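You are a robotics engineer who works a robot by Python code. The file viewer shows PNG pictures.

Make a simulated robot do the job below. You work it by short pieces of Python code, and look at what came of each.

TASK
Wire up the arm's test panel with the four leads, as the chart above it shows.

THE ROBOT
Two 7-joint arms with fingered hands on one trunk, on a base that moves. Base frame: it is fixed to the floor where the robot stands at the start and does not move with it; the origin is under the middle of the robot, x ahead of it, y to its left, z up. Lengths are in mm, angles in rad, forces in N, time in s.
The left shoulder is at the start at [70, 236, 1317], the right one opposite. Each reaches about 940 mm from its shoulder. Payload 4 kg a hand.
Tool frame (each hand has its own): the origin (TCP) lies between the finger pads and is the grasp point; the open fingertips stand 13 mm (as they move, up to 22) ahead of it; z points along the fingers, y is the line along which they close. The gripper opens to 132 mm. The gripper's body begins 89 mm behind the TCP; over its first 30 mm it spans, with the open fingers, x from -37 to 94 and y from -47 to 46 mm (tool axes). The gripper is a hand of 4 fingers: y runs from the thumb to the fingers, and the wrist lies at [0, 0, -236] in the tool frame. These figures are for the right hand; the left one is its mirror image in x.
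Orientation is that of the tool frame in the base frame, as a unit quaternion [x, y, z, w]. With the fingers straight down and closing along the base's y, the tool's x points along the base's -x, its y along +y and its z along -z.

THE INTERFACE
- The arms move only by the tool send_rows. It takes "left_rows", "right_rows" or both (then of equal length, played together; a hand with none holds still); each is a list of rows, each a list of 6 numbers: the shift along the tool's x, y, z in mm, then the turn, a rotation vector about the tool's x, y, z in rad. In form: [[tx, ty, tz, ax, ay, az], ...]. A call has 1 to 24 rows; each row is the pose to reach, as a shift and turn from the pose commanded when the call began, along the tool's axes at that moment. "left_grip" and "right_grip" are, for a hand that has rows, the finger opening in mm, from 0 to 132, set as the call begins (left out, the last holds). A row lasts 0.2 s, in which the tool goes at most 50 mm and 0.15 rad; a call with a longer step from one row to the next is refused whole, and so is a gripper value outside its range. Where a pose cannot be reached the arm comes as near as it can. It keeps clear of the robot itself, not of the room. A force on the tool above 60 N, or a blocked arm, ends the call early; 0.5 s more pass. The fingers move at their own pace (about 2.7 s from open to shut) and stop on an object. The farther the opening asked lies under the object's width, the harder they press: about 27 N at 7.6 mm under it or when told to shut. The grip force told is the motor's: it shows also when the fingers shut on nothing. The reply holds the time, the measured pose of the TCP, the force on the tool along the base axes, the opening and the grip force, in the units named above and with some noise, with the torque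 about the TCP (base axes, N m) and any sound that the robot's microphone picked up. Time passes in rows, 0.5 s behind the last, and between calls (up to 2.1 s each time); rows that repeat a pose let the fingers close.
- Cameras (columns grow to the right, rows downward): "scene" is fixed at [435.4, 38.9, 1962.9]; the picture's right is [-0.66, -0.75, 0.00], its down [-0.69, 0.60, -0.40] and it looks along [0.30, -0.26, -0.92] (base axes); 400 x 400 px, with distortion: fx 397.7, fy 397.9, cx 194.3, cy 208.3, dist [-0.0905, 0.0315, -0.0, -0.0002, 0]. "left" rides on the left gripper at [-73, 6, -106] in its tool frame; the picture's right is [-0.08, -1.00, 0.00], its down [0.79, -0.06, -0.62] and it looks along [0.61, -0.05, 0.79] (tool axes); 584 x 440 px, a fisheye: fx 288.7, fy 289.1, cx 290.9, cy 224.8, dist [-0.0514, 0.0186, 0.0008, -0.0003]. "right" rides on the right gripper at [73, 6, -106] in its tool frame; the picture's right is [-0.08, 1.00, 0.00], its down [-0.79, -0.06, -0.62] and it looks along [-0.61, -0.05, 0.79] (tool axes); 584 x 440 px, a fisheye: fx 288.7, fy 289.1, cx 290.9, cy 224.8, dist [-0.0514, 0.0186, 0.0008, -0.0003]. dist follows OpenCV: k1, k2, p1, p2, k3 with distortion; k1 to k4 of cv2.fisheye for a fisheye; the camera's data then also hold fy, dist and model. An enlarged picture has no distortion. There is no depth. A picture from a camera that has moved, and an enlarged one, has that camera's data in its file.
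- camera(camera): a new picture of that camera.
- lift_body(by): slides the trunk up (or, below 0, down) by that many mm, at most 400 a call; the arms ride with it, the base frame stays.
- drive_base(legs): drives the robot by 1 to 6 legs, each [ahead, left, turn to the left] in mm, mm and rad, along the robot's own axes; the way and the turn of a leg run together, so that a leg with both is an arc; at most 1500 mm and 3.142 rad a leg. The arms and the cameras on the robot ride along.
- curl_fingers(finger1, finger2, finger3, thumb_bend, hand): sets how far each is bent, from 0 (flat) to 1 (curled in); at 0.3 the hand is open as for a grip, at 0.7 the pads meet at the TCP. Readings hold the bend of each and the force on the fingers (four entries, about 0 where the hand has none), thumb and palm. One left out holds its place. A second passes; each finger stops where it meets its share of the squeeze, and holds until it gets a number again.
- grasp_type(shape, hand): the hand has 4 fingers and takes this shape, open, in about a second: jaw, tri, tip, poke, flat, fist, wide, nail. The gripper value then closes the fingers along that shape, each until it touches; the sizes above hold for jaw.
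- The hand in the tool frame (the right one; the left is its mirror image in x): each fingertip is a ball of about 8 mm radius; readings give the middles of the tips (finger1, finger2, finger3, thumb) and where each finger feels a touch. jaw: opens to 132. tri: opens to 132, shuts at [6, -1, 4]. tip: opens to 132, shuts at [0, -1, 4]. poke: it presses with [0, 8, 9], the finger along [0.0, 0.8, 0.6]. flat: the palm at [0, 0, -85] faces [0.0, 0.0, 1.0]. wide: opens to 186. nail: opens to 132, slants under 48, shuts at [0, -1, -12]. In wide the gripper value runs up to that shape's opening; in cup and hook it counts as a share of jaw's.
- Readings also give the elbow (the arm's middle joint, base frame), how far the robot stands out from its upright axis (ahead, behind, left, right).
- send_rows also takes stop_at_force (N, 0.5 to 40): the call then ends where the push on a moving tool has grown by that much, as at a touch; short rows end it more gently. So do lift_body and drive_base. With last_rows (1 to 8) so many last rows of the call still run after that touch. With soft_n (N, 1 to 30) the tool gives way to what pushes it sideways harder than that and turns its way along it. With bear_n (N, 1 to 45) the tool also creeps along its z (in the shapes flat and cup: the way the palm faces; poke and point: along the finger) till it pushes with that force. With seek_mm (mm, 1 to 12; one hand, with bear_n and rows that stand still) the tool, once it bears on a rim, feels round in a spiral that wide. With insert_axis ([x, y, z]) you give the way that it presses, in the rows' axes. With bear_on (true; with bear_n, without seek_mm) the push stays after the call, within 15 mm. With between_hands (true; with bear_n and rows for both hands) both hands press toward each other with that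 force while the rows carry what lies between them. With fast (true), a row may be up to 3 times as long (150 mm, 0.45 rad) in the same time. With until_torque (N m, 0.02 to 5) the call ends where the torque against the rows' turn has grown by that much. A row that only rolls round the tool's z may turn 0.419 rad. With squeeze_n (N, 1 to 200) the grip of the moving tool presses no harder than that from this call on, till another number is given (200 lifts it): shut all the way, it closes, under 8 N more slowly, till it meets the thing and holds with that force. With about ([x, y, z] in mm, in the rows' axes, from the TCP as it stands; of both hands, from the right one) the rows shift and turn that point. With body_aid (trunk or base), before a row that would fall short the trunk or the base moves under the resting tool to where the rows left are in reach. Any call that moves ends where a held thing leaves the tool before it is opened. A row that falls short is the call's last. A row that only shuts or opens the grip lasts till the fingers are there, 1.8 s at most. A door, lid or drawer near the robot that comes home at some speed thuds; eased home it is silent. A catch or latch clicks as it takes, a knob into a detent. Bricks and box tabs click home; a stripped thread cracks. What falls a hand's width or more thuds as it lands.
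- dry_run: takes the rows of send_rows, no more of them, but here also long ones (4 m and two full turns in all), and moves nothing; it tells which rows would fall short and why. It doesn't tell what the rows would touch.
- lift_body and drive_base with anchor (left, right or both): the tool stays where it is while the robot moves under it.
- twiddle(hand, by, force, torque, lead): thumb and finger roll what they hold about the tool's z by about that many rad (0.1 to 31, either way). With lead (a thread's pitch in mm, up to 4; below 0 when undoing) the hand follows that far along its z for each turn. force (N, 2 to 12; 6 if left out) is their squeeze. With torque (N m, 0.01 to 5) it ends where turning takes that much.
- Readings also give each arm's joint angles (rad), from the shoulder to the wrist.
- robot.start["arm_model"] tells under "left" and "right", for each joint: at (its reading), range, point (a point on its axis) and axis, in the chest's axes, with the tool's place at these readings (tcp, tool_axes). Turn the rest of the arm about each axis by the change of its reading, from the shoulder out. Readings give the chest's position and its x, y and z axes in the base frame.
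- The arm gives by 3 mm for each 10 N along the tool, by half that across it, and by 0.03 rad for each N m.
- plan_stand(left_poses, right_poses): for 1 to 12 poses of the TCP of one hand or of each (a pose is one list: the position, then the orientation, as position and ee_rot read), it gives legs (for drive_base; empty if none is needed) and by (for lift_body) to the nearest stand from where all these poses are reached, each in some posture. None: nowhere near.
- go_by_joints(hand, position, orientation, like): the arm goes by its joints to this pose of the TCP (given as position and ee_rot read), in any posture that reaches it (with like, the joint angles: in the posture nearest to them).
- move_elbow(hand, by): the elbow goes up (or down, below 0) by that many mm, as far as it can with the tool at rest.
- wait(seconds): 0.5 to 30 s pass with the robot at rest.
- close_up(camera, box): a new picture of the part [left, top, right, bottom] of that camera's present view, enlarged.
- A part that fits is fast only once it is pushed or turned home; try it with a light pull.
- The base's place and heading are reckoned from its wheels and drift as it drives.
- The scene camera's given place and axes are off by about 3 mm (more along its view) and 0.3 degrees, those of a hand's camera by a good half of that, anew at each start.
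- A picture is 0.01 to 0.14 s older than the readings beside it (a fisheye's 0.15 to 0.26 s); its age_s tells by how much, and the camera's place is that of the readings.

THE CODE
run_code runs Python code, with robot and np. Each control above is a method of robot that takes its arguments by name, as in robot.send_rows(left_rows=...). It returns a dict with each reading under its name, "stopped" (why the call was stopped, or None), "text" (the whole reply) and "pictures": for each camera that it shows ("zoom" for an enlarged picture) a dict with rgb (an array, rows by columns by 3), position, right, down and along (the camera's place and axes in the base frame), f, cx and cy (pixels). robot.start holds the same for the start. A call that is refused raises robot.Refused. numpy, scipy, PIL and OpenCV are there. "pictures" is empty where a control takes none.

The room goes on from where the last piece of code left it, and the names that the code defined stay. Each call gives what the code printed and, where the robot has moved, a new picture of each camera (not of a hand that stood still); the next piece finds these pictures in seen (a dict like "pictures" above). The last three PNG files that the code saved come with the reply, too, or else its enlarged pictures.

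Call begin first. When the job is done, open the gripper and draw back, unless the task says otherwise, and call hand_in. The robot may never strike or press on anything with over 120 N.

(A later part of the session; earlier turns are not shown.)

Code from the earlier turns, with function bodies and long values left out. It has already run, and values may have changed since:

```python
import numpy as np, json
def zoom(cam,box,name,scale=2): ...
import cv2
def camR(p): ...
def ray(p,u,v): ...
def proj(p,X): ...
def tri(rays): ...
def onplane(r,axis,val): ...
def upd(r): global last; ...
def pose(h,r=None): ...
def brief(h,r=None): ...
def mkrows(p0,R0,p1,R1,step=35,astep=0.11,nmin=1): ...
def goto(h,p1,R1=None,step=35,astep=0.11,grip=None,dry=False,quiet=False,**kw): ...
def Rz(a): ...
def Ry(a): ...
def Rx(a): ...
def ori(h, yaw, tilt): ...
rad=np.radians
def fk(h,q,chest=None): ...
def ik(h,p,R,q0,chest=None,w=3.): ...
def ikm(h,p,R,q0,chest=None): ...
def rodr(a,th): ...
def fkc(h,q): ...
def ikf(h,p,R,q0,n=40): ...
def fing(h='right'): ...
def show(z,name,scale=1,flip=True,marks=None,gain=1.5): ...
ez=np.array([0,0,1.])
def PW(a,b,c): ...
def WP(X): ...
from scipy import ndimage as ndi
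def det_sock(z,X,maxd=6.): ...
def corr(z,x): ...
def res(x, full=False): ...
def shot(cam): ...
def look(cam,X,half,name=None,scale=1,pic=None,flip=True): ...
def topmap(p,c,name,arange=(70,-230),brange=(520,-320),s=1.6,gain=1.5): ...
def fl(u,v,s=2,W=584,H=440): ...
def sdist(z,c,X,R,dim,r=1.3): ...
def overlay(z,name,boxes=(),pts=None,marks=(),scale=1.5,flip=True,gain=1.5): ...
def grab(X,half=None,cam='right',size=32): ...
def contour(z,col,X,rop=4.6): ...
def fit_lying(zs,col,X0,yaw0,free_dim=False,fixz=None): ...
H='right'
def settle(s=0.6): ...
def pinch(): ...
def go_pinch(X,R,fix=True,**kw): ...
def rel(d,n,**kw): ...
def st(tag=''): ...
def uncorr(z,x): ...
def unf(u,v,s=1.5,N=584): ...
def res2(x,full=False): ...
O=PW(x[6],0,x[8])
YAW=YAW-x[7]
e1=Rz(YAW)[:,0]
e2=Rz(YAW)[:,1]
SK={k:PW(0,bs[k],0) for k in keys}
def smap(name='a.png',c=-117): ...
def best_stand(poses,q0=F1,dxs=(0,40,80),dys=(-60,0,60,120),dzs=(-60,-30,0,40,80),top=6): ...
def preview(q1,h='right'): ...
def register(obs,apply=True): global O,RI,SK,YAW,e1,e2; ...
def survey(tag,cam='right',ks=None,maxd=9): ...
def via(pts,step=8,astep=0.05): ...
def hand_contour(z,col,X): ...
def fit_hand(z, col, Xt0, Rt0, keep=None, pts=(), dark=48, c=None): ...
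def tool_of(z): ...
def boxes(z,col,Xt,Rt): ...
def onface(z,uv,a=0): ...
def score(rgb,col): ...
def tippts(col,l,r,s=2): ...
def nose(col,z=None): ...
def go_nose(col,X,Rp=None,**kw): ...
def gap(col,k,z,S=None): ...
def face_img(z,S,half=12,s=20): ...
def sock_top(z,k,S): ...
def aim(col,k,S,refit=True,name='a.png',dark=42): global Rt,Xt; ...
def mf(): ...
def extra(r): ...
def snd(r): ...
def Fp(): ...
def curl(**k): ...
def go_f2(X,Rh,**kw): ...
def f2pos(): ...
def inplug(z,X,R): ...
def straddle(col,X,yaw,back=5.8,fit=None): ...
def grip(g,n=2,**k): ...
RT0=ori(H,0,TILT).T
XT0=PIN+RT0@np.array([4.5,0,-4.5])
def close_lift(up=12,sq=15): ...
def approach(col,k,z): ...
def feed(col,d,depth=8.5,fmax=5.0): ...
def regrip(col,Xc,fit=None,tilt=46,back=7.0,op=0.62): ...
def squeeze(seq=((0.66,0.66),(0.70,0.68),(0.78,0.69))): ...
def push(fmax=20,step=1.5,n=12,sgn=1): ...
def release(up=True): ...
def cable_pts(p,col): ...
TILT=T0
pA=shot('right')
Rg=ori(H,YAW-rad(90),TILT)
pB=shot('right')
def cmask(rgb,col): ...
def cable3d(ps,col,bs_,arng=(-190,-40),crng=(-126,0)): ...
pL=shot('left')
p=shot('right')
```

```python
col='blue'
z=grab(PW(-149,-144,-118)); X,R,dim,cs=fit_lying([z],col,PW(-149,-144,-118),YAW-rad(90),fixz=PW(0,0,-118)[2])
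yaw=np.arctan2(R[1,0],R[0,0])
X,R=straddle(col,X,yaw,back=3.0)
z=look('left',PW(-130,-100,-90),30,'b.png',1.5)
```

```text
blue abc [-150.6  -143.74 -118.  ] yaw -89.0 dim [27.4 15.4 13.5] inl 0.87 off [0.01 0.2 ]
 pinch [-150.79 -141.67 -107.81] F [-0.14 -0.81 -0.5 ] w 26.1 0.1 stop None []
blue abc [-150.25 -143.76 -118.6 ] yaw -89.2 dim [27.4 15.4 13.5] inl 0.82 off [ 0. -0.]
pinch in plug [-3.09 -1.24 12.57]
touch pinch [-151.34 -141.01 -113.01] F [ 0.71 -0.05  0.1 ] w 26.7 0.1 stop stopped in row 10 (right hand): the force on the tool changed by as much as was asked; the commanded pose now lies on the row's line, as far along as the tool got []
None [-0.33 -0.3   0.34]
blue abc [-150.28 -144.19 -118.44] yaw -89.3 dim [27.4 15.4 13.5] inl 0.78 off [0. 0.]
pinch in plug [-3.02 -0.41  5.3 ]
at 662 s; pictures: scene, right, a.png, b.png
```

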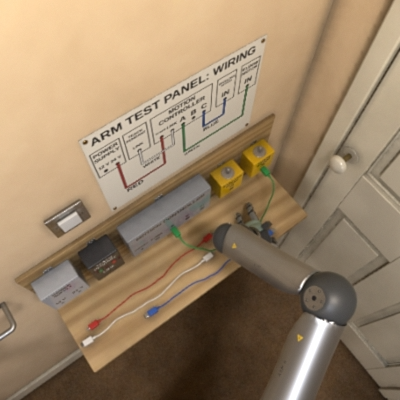

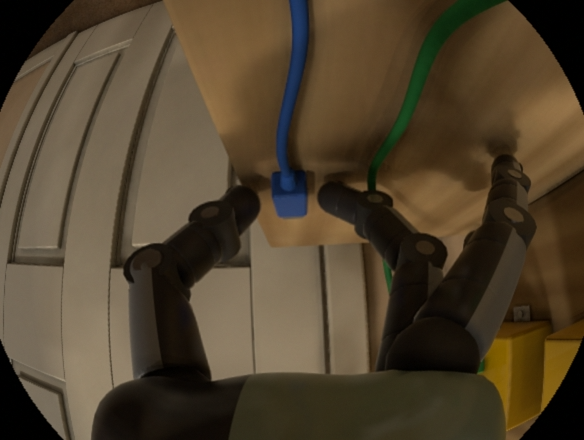

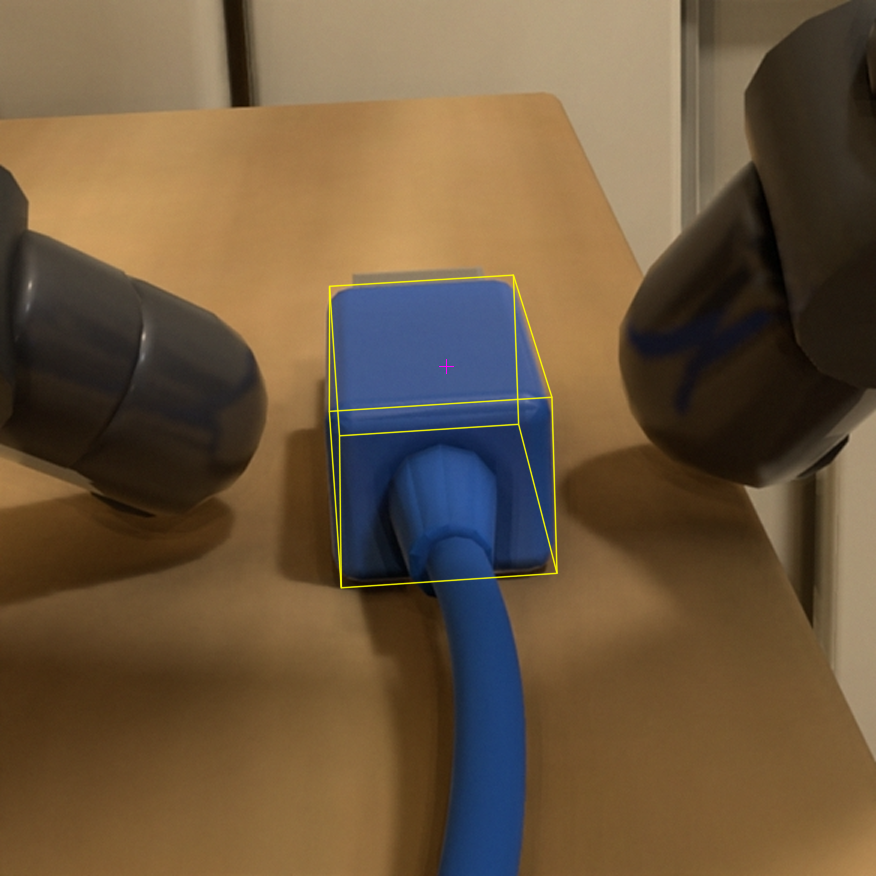

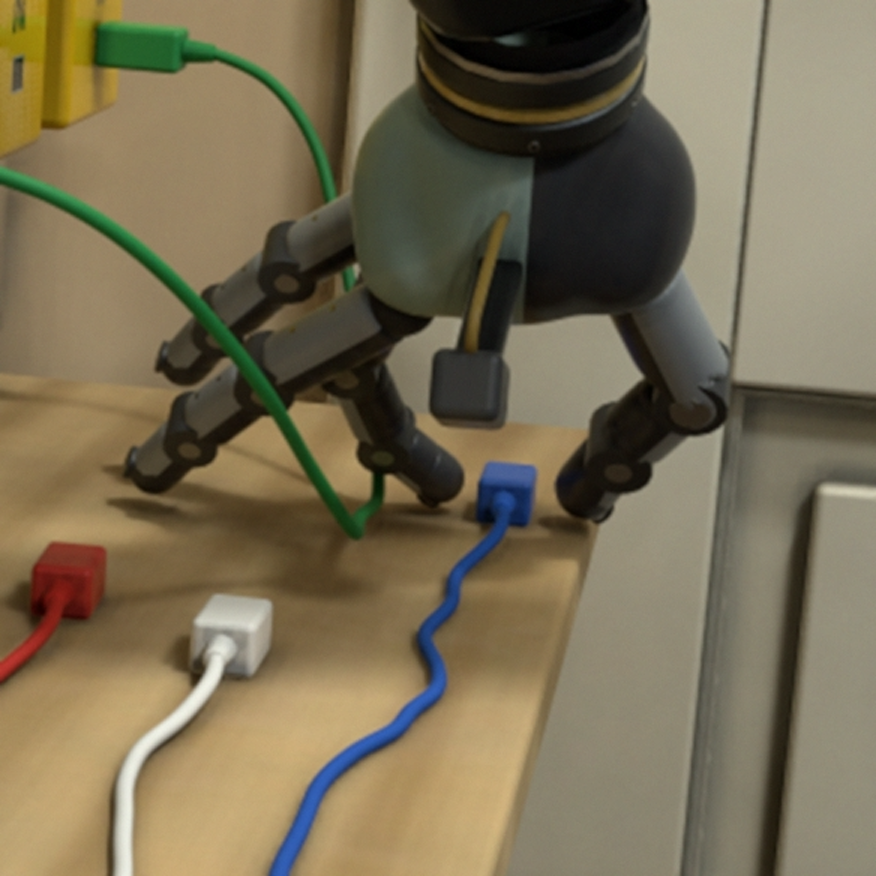

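```python
rel([0,0,-1.2],3); settle(); st(); fing(); print(Fp())
z=close_lift()
Xt,Rt,c=fit_hand(z,col,XT0,RT0,dark=36)
overlay(z,'a.png',boxes(z,col,Xt,Rt),c,scale=2)
z2=look('left',pinch(),20,'b.png',1.5)
```

```text
pinch [-149.6  -138.97 -113.41] F [-0.35  0.68  0.1 ] w 26.7 0.0 stop None []
tip bend [0.02, 0.62, 0.04, 0.62] tips [[23.4, 102.0, -13.0], [-0.1, 21.0, 5.6], [-22.7, 100.9, -10.5], [0.0, -22.7, 3.5]] ff [0.0, 0.4, 0.1, 0.0, 0.0, 0.0] w 26.7 0.0
[ 0.1  -0.57  0.56]
tip bend [0.02, 0.69, 0.01, 0.63] tips [[23.4, 102.0, -13.0], [0.3, 9.0, 6.0], [-23.3, 103.3, -11.9], [-0.2, -23.3, 3.3]] ff [0.0, 1.7, 0.0, 0.0, 0.6, 0.0] w 12.8 1.0
tip bend [0.04, 0.71, 0.06, 0.62] tips [[22.7, 99.4, -9.7], [0.2, 5.4, 4.6], [-23.2, 98.2, -6.9], [-0.1, -21.8, 4.2]] ff [0.0, 10.3, 0.0, 0.1, 11.6, 0.0] w 11.9 6.8
[-0.46  0.49  0.98]
tip bend [0.26, 0.7, 0.26, 0.64] tips [[23.1, 78.0, 3.9], [0.3, 8.2, 5.0], [-22.7, 77.9, 3.8], [-0.2, -20.6, 4.5]] ff [0.0, 7.1, 0.1, 0.0, 7.2, 0.0] w 9.7 6.8
lift pinch [-149.21 -141.45 -103.21] F [ 0.36 -0.77 -0.2 ] w 110.5 6.9 stop None []
fingers bend [0.02, 0.7, 0.02, 0.64] tips [[23.3, 100.7, -11.1], [-0.4, 8.2, 5.8], [-23.0, 101.7, -12.0], [-0.2, -20.6, 4.5]] ff [0.0, 6.9, 0.0, 0.0, 7.0, 0.1] w 110.5 6.9
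[None, [0.2, 2.0, 5.7], None, [-0.2, -14.1, 4.5]]
in hand: d [-3.21 -6.    0.25] roll/pitch/yaw [-0.57  1.37 -2.52] inl 0.83 128
at 668 s; pictures: scene, right, a.png, b.png
```

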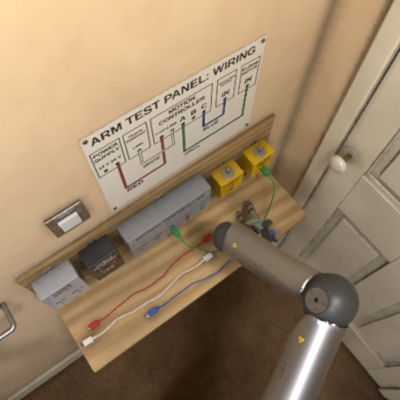

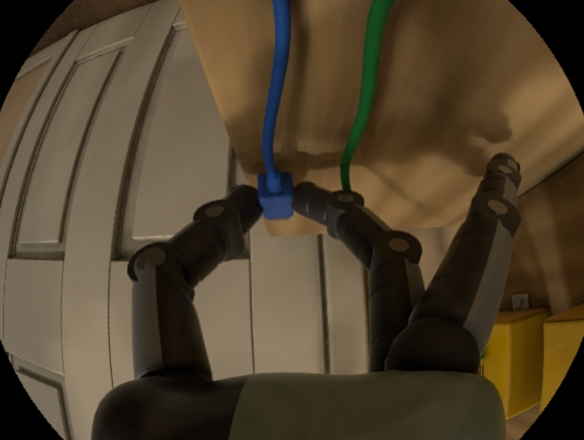

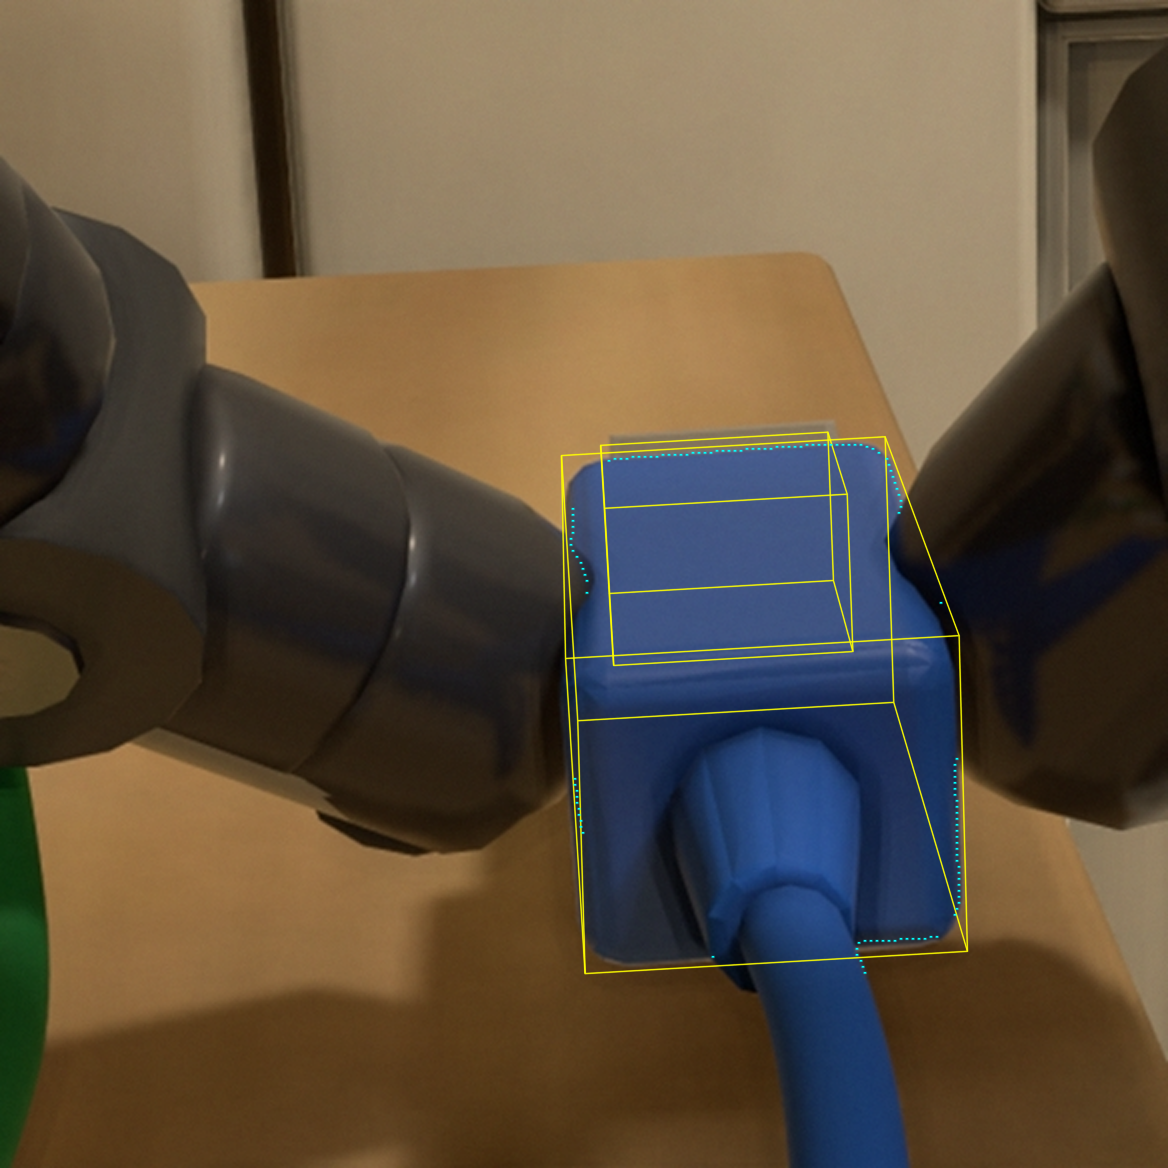

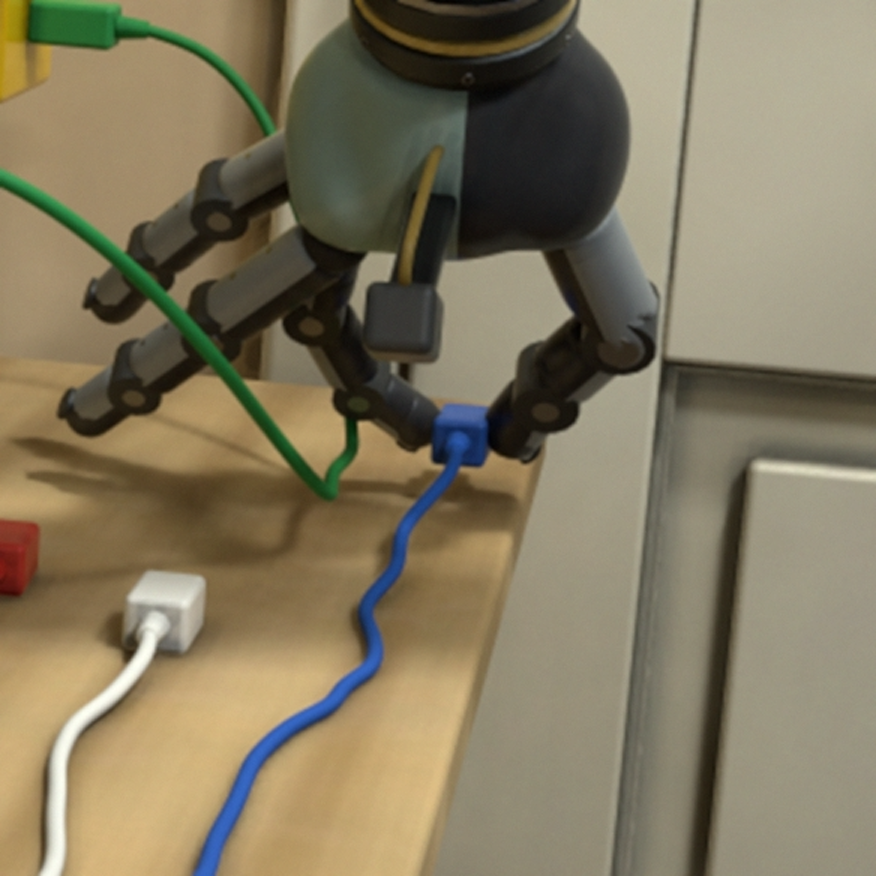

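```python
ok=via([(-152,-140,-50,-90),(-138,-125,-5,-60)])
fing(); z2=look('left',PW(-110,-100,-50),45,'b.png',1.5)
p=shot('right'); show(p,'a.png',scale=1.5,flip=True); smap('c.png');
```

```text
(-152, -140, -50, -90) pinch [-152.93 -137.22  -49.19] F [ 0.21 -0.18 -0.2 ] w 110.5 6.4 stop None []
(-138, -125, -5, -60) pinch [-138.58 -126.39   -4.9 ] F [-0.08  1.   -0.3 ] w 110.5 6.7 stop None []
fingers bend [0.02, 0.7, 0.02, 0.64] tips [[23.3, 100.7, -11.1], [-0.4, 8.2, 5.8], [-23.0, 101.7, -12.0], [-0.2, -20.6, 4.5]] ff [0.0, 7.0, 0.0, 0.0, 6.9, 0.0] w 110.5 6.7
at 673 s; pictures: scene, right, b.png, a.png, c.png
```

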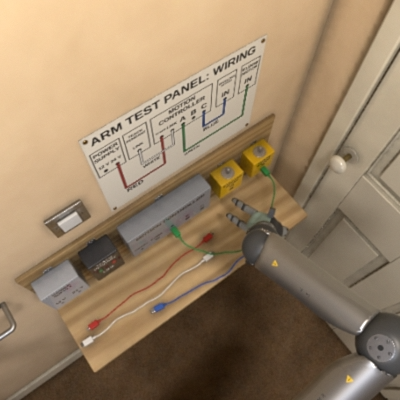

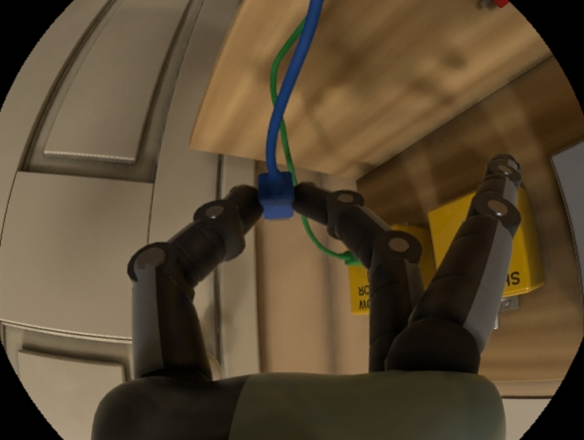

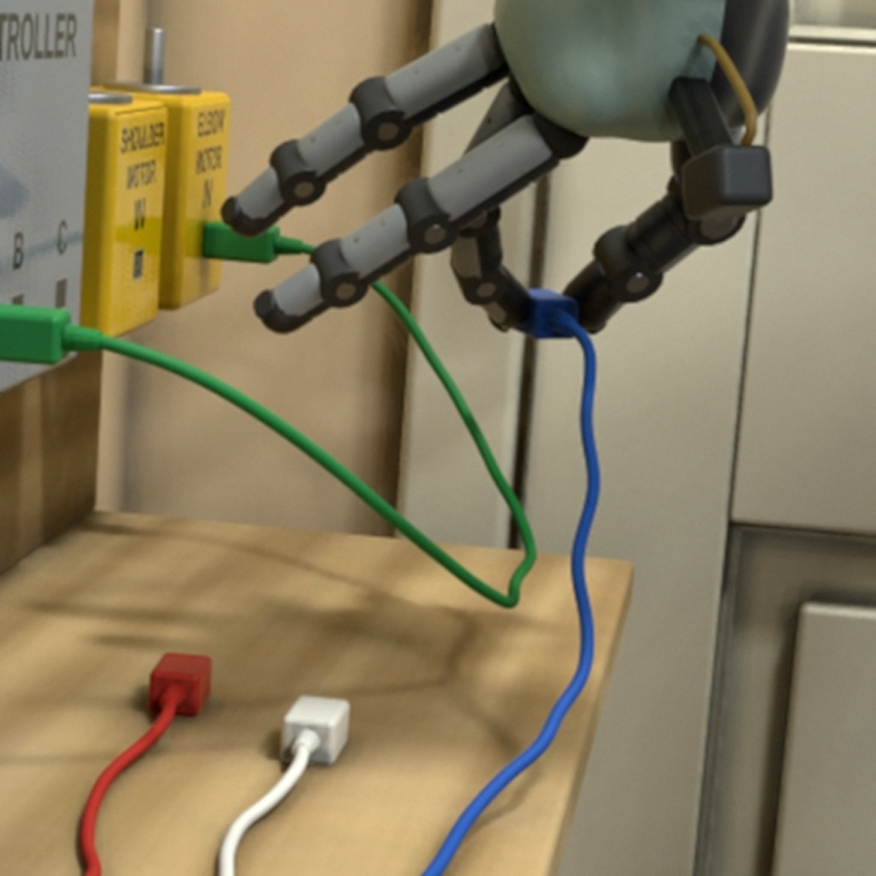

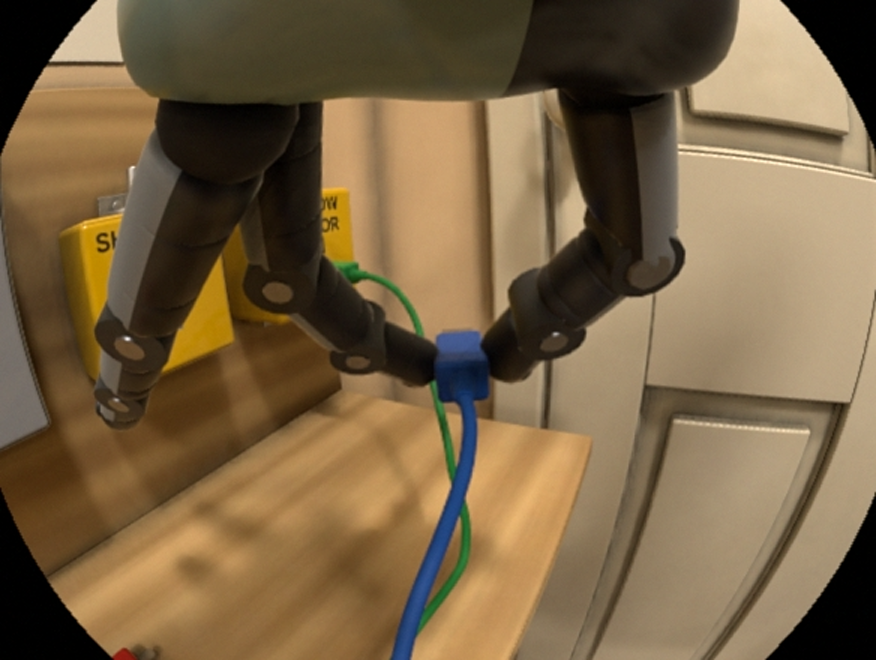

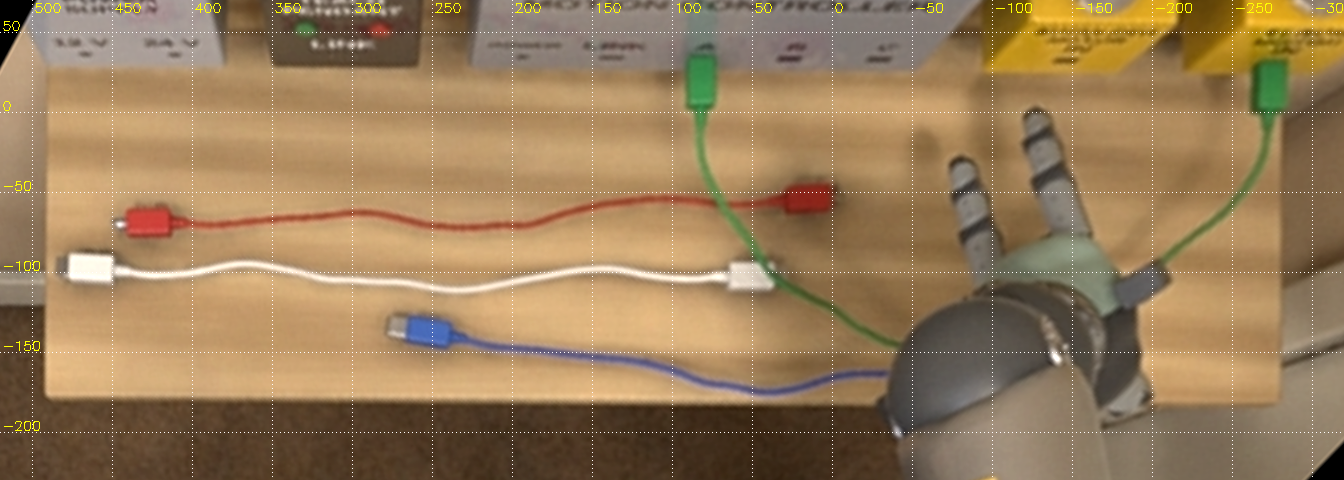

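```python
ok=via([(-105,-112,4,-30),(-62,-101,4,0)])
fing()
z=grab(pinch()+15*e1,size=26)
XT1=XT0+np.array([2,-5.5,1.5])
Xt,Rt,c=fit_hand(z,col,XT1,RT0,dark=36); print(Xt)
overlay(z,'a.png',boxes(z,col,Xt,Rt),c,scale=2)
z2=look('left',PW(-90,-100,-50),45,'b.png',1.5); smap('c.png');
```

```text
(-105, -112, 4, -30) pinch [-103.21 -112.17    3.5 ] F [-0.55  0.66 -0.1 ] w 110.4 6.3 stop None []
(-62, -101, 4, 0) pinch [ -62.32 -100.81    4.37] F [0.68 0.25 0.1 ] w 110.4 6.6 stop None []
fingers bend [0.02, 0.7, 0.02, 0.63] tips [[23.3, 100.7, -11.1], [-0.4, 8.2, 5.8], [-23.0, 101.7, -12.0], [-0.2, -20.6, 4.5]] ff [0.0, 6.9, 0.0, 0.0, 6.9, 0.1] w 110.4 6.6
in hand: d [-1.99  0.11  2.53] roll/pitch/yaw [-0.94 -0.25 -0.2 ] inl 0.85 154
[ 1.07 -6.09  9.05]
at 679 s; pictures: scene, right, a.png, b.png, c.png
```

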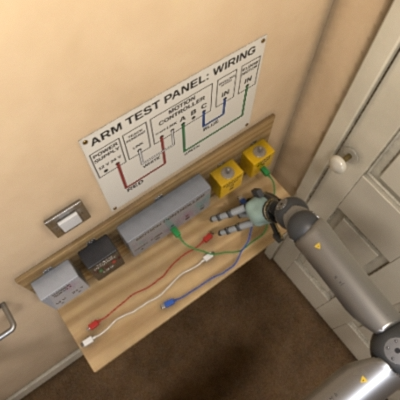

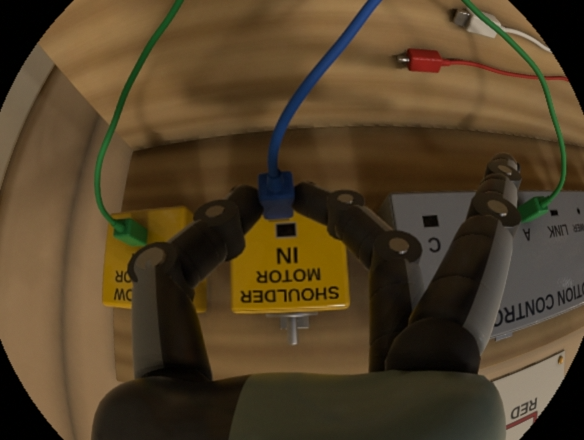

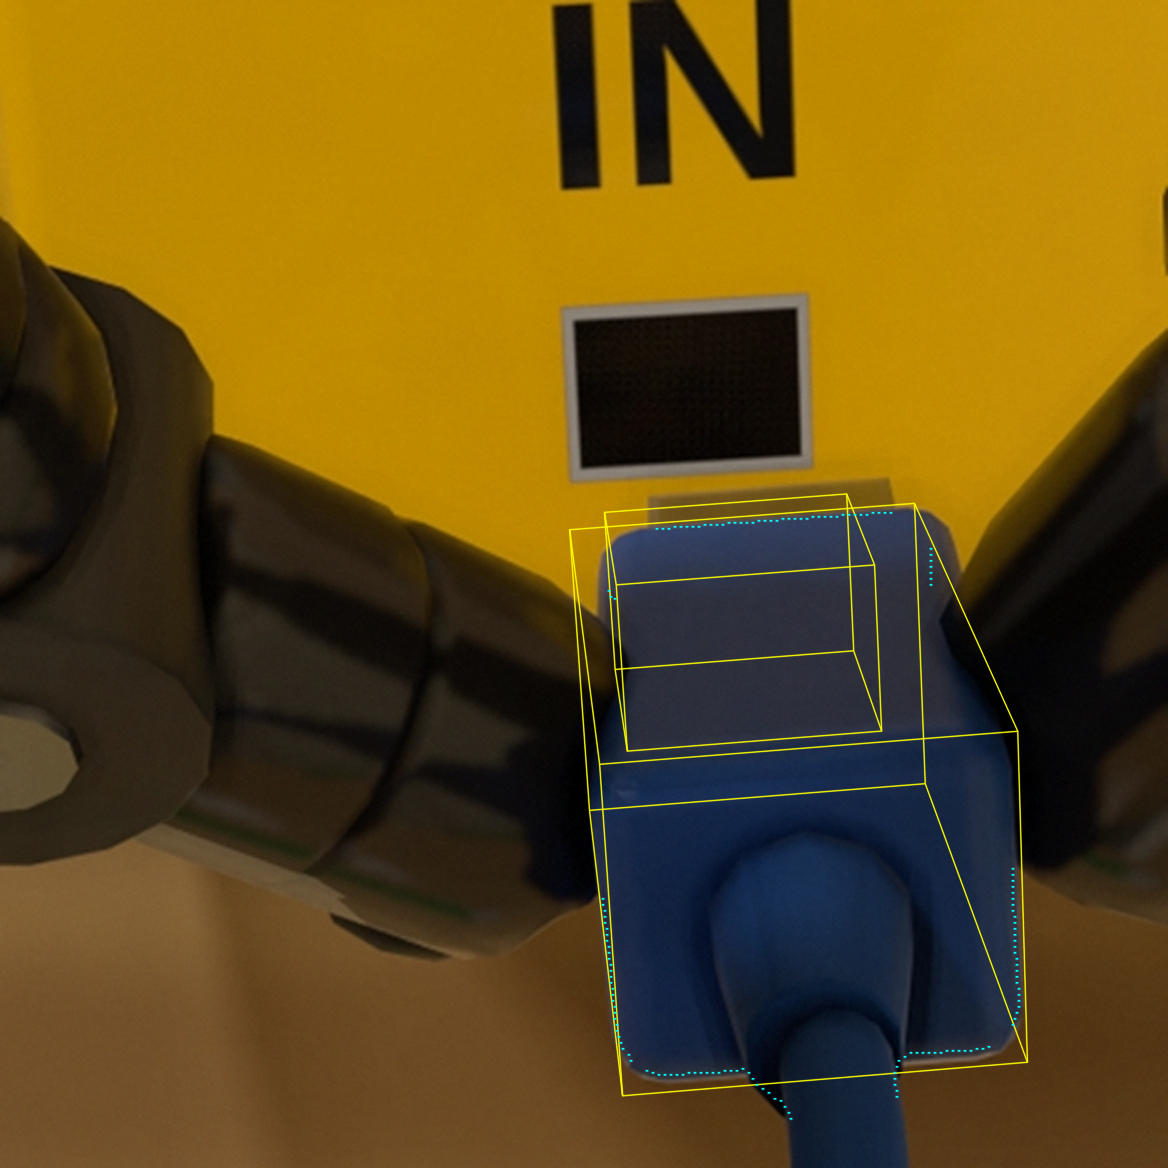

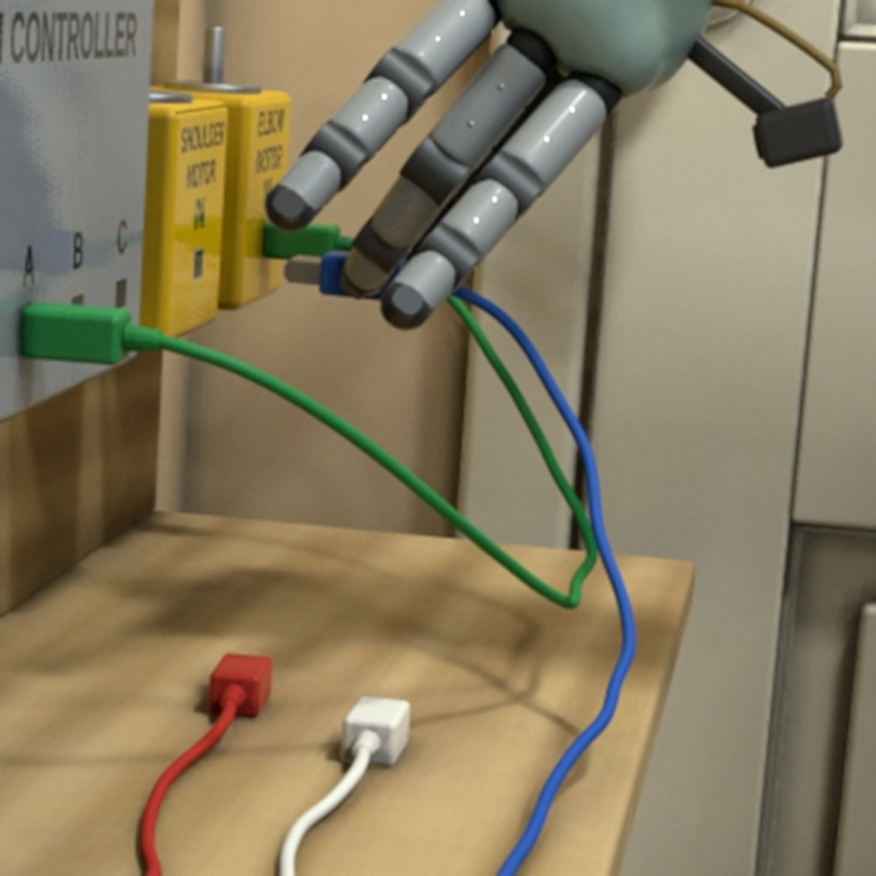

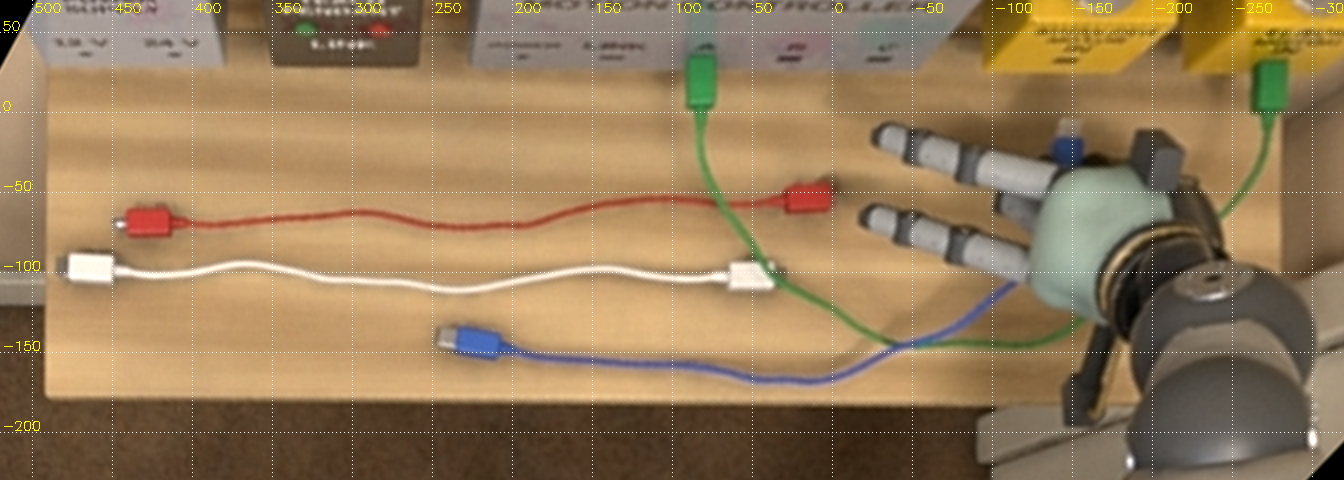

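```python
Xt,Rt,c=fit_hand(z,col,XT1,RT0,dark=36,pts=tippts(col,(648,496),(890,479))); print(Xt)
overlay(z,'b.png',boxes(z,col,Xt,Rt),c,scale=2)
k='shoulder'
curl(finger3=0)
z,S_,d=approach(col,k,z)
z2=look('left',SK[k]-12*e1,14,'c.png',1.5)
```

```text
in hand: d [-2.96 -0.41  2.96] roll/pitch/yaw [-2.68  0.11 -3.98] inl 0.81 154
[ 1.62 -6.61  8.15]
[  -0.   -108.95   -0.8 ] 13.100000000000186
socket [   0.   -106.63   -0.25] w 13.15 nose-socket [-16.86  -2.06  -0.9 ] rpy [ 0.22  0.2  -0.13]
socket [   0.  -107.8   -0.3] w 13.15 nose-socket [-8.28 -0.4   0.2 ] rpy [ 0.26  0.22 -0.13]
socket [   0.   -107.68   -1.8 ] w 13.25 nose-socket [-4.61  0.17  0.72] rpy [ 0.07  0.18 -0.17]
 pinch [ -30.33 -102.11    2.67] F [ 0.11 -0.09  0.2 ] w 112.8 7.3 stop None []
at 687 s; pictures: scene, right, b.png, a.png, c.png
```

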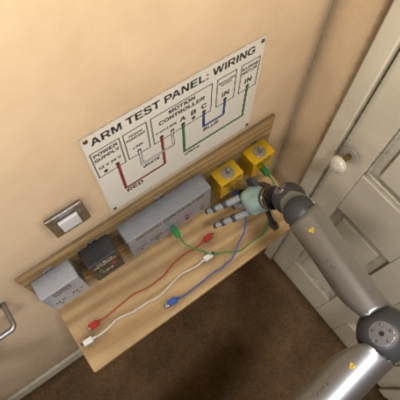

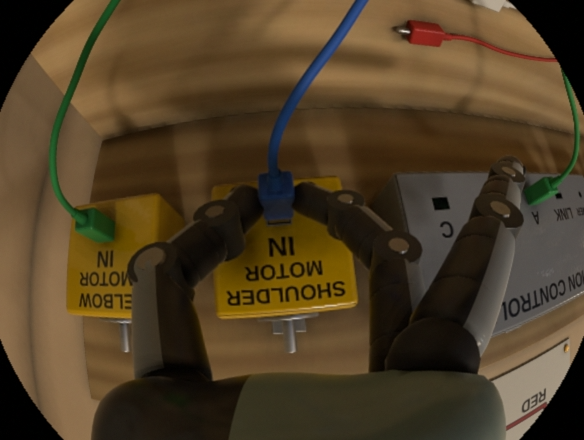

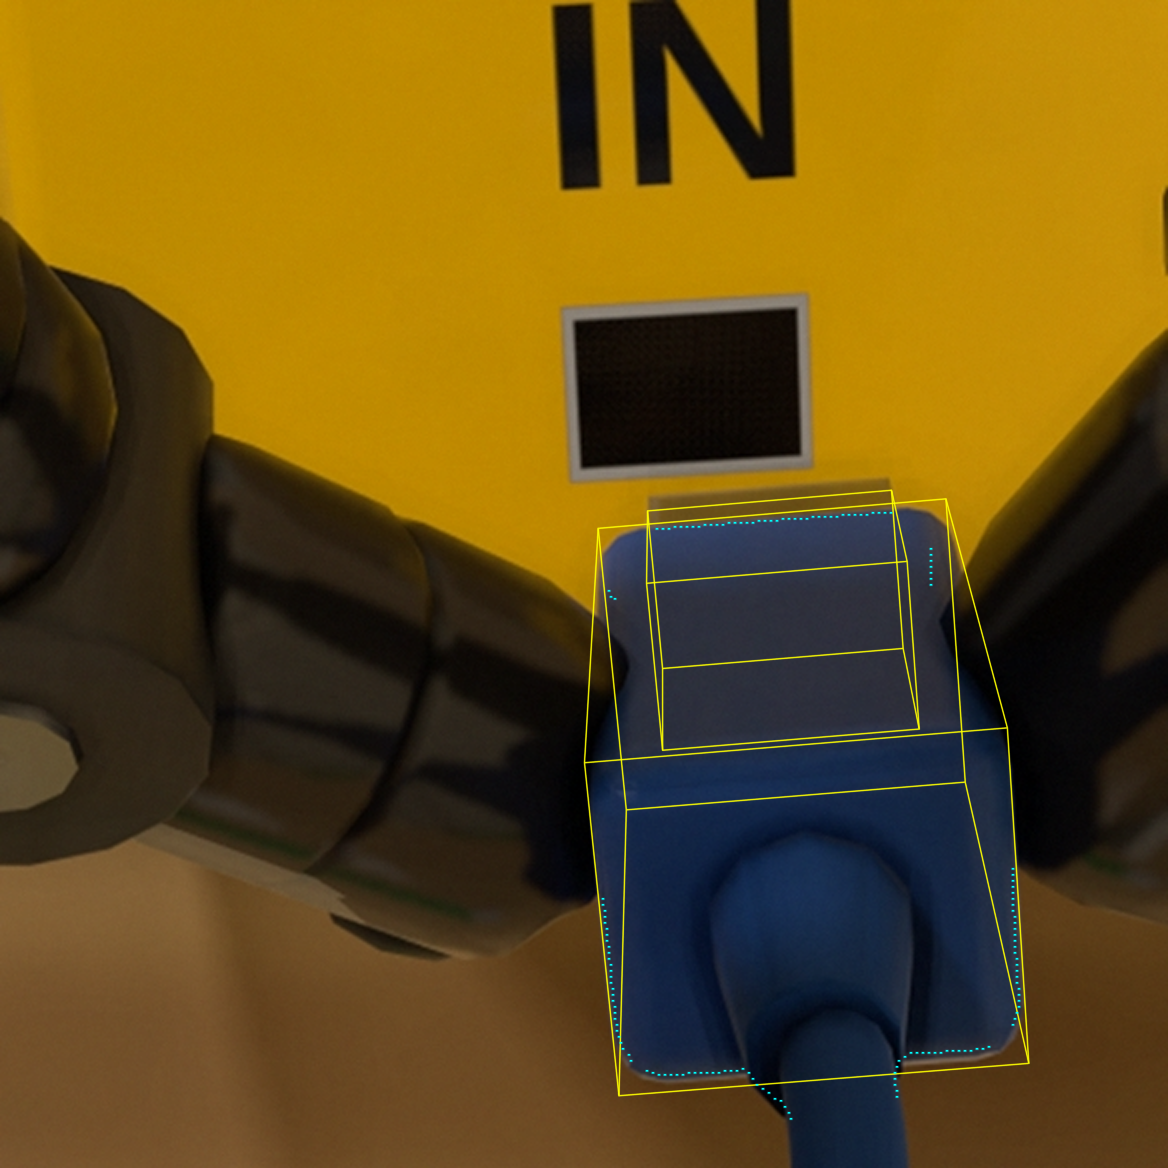

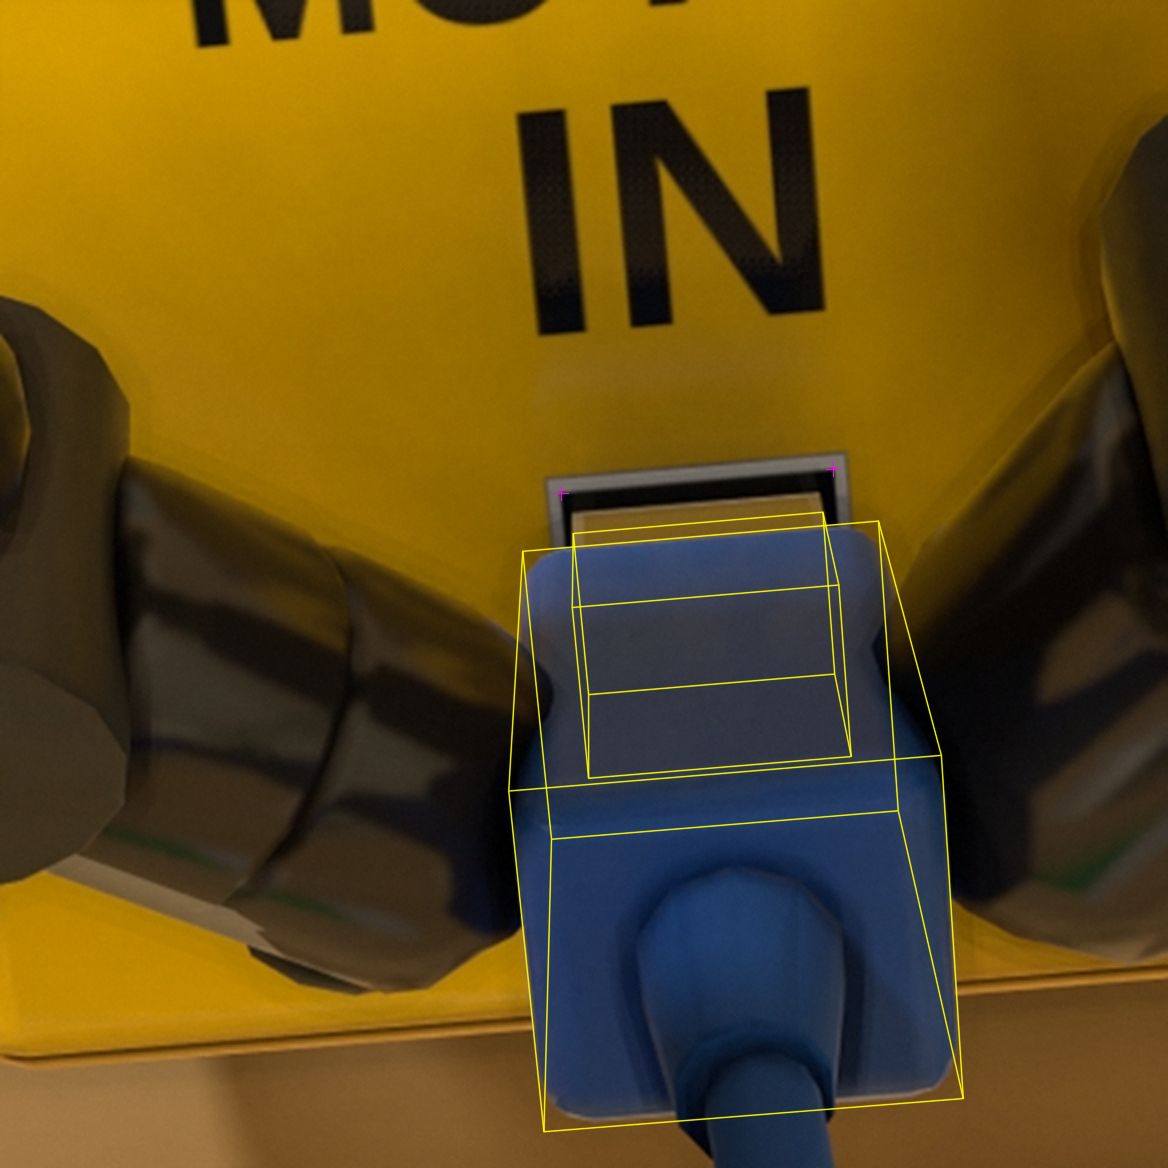

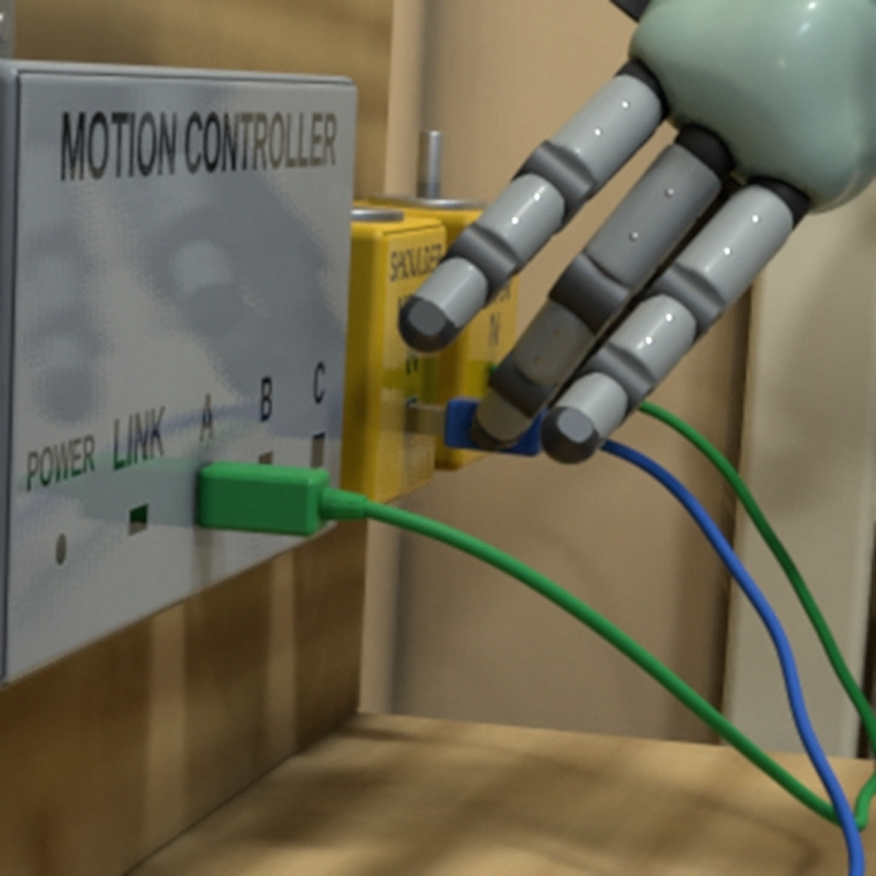

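```python
z2=look('left',SK[k]-10*e1,10,'b.png',1.5)
print(z2['rgb'].shape, z2['f'])
```

```text
(584, 584, 3) 2178.6
at 687 s; pictures: b.png
```

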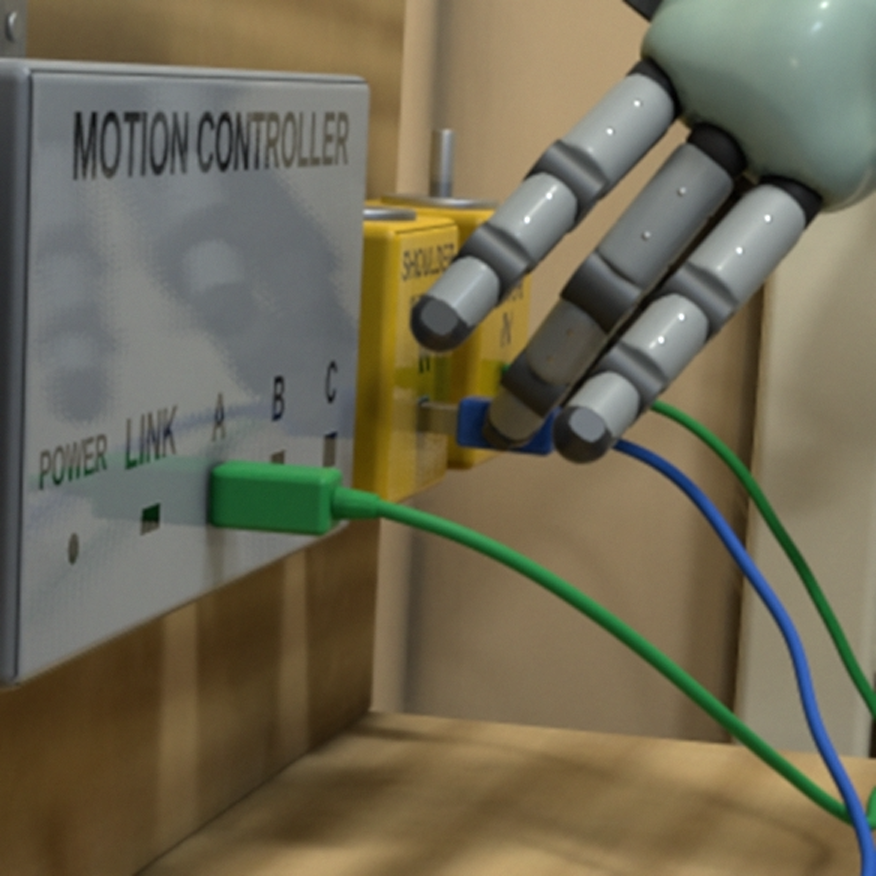

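```python
d2=np.array([-2.5,d[1],0.1])
z=feed(col,d2,depth=6.5)
z2=look('left',SK[k]-10*e1,10,'b.png',1.5); fing()
```

```text
[  -0.18 -107.85   -0.81] [-2.74 -0.01  0.13] ["stopped in row 11 (right hand): the force on the tool changed by as much as was asked; the commanded pose now lies on the row's line, as far along as the tool got"]
    [ -27.62 -102.12    3.57] [-2.01 -0.45  0.33] [0.1, 7.4, 0.1, 0.0, 7.6, 0.1] []
      nose [  -0.18 -107.85   -0.71]
    [ -24.4  -100.97    1.47] [-3.69 -0.64  0.21] [0.0, 7.5, 0.0, 0.0, 7.9, 0.1] []
      nose [   3.04 -106.7    -2.81]
    [ -23.24 -103.09    3.67] [-4.74 -0.45  0.26] [0.0, 7.6, 0.0, 0.0, 7.7, 0.1] []
      nose [   4.21 -108.82   -0.61]
    [ -23.8  -102.43    2.86] [-5.82  0.5   0.53] [0.0, 8.1, 0.0, 0.0, 7.7, 0.0] []
      nose [   3.64 -108.16   -1.48]
fingers bend [0.0, 0.7, 0.02, 0.63] tips [[21.9, 103.6, -13.7], [-0.4, 8.2, 5.8], [-23.0, 101.7, -12.0], [-0.2, -20.6, 4.5]] ff [0.0, 8.1, 0.0, 0.1, 7.7, 0.0] w 112.5 8.7
at 694 s; pictures: scene, right, a.png, b.png
```

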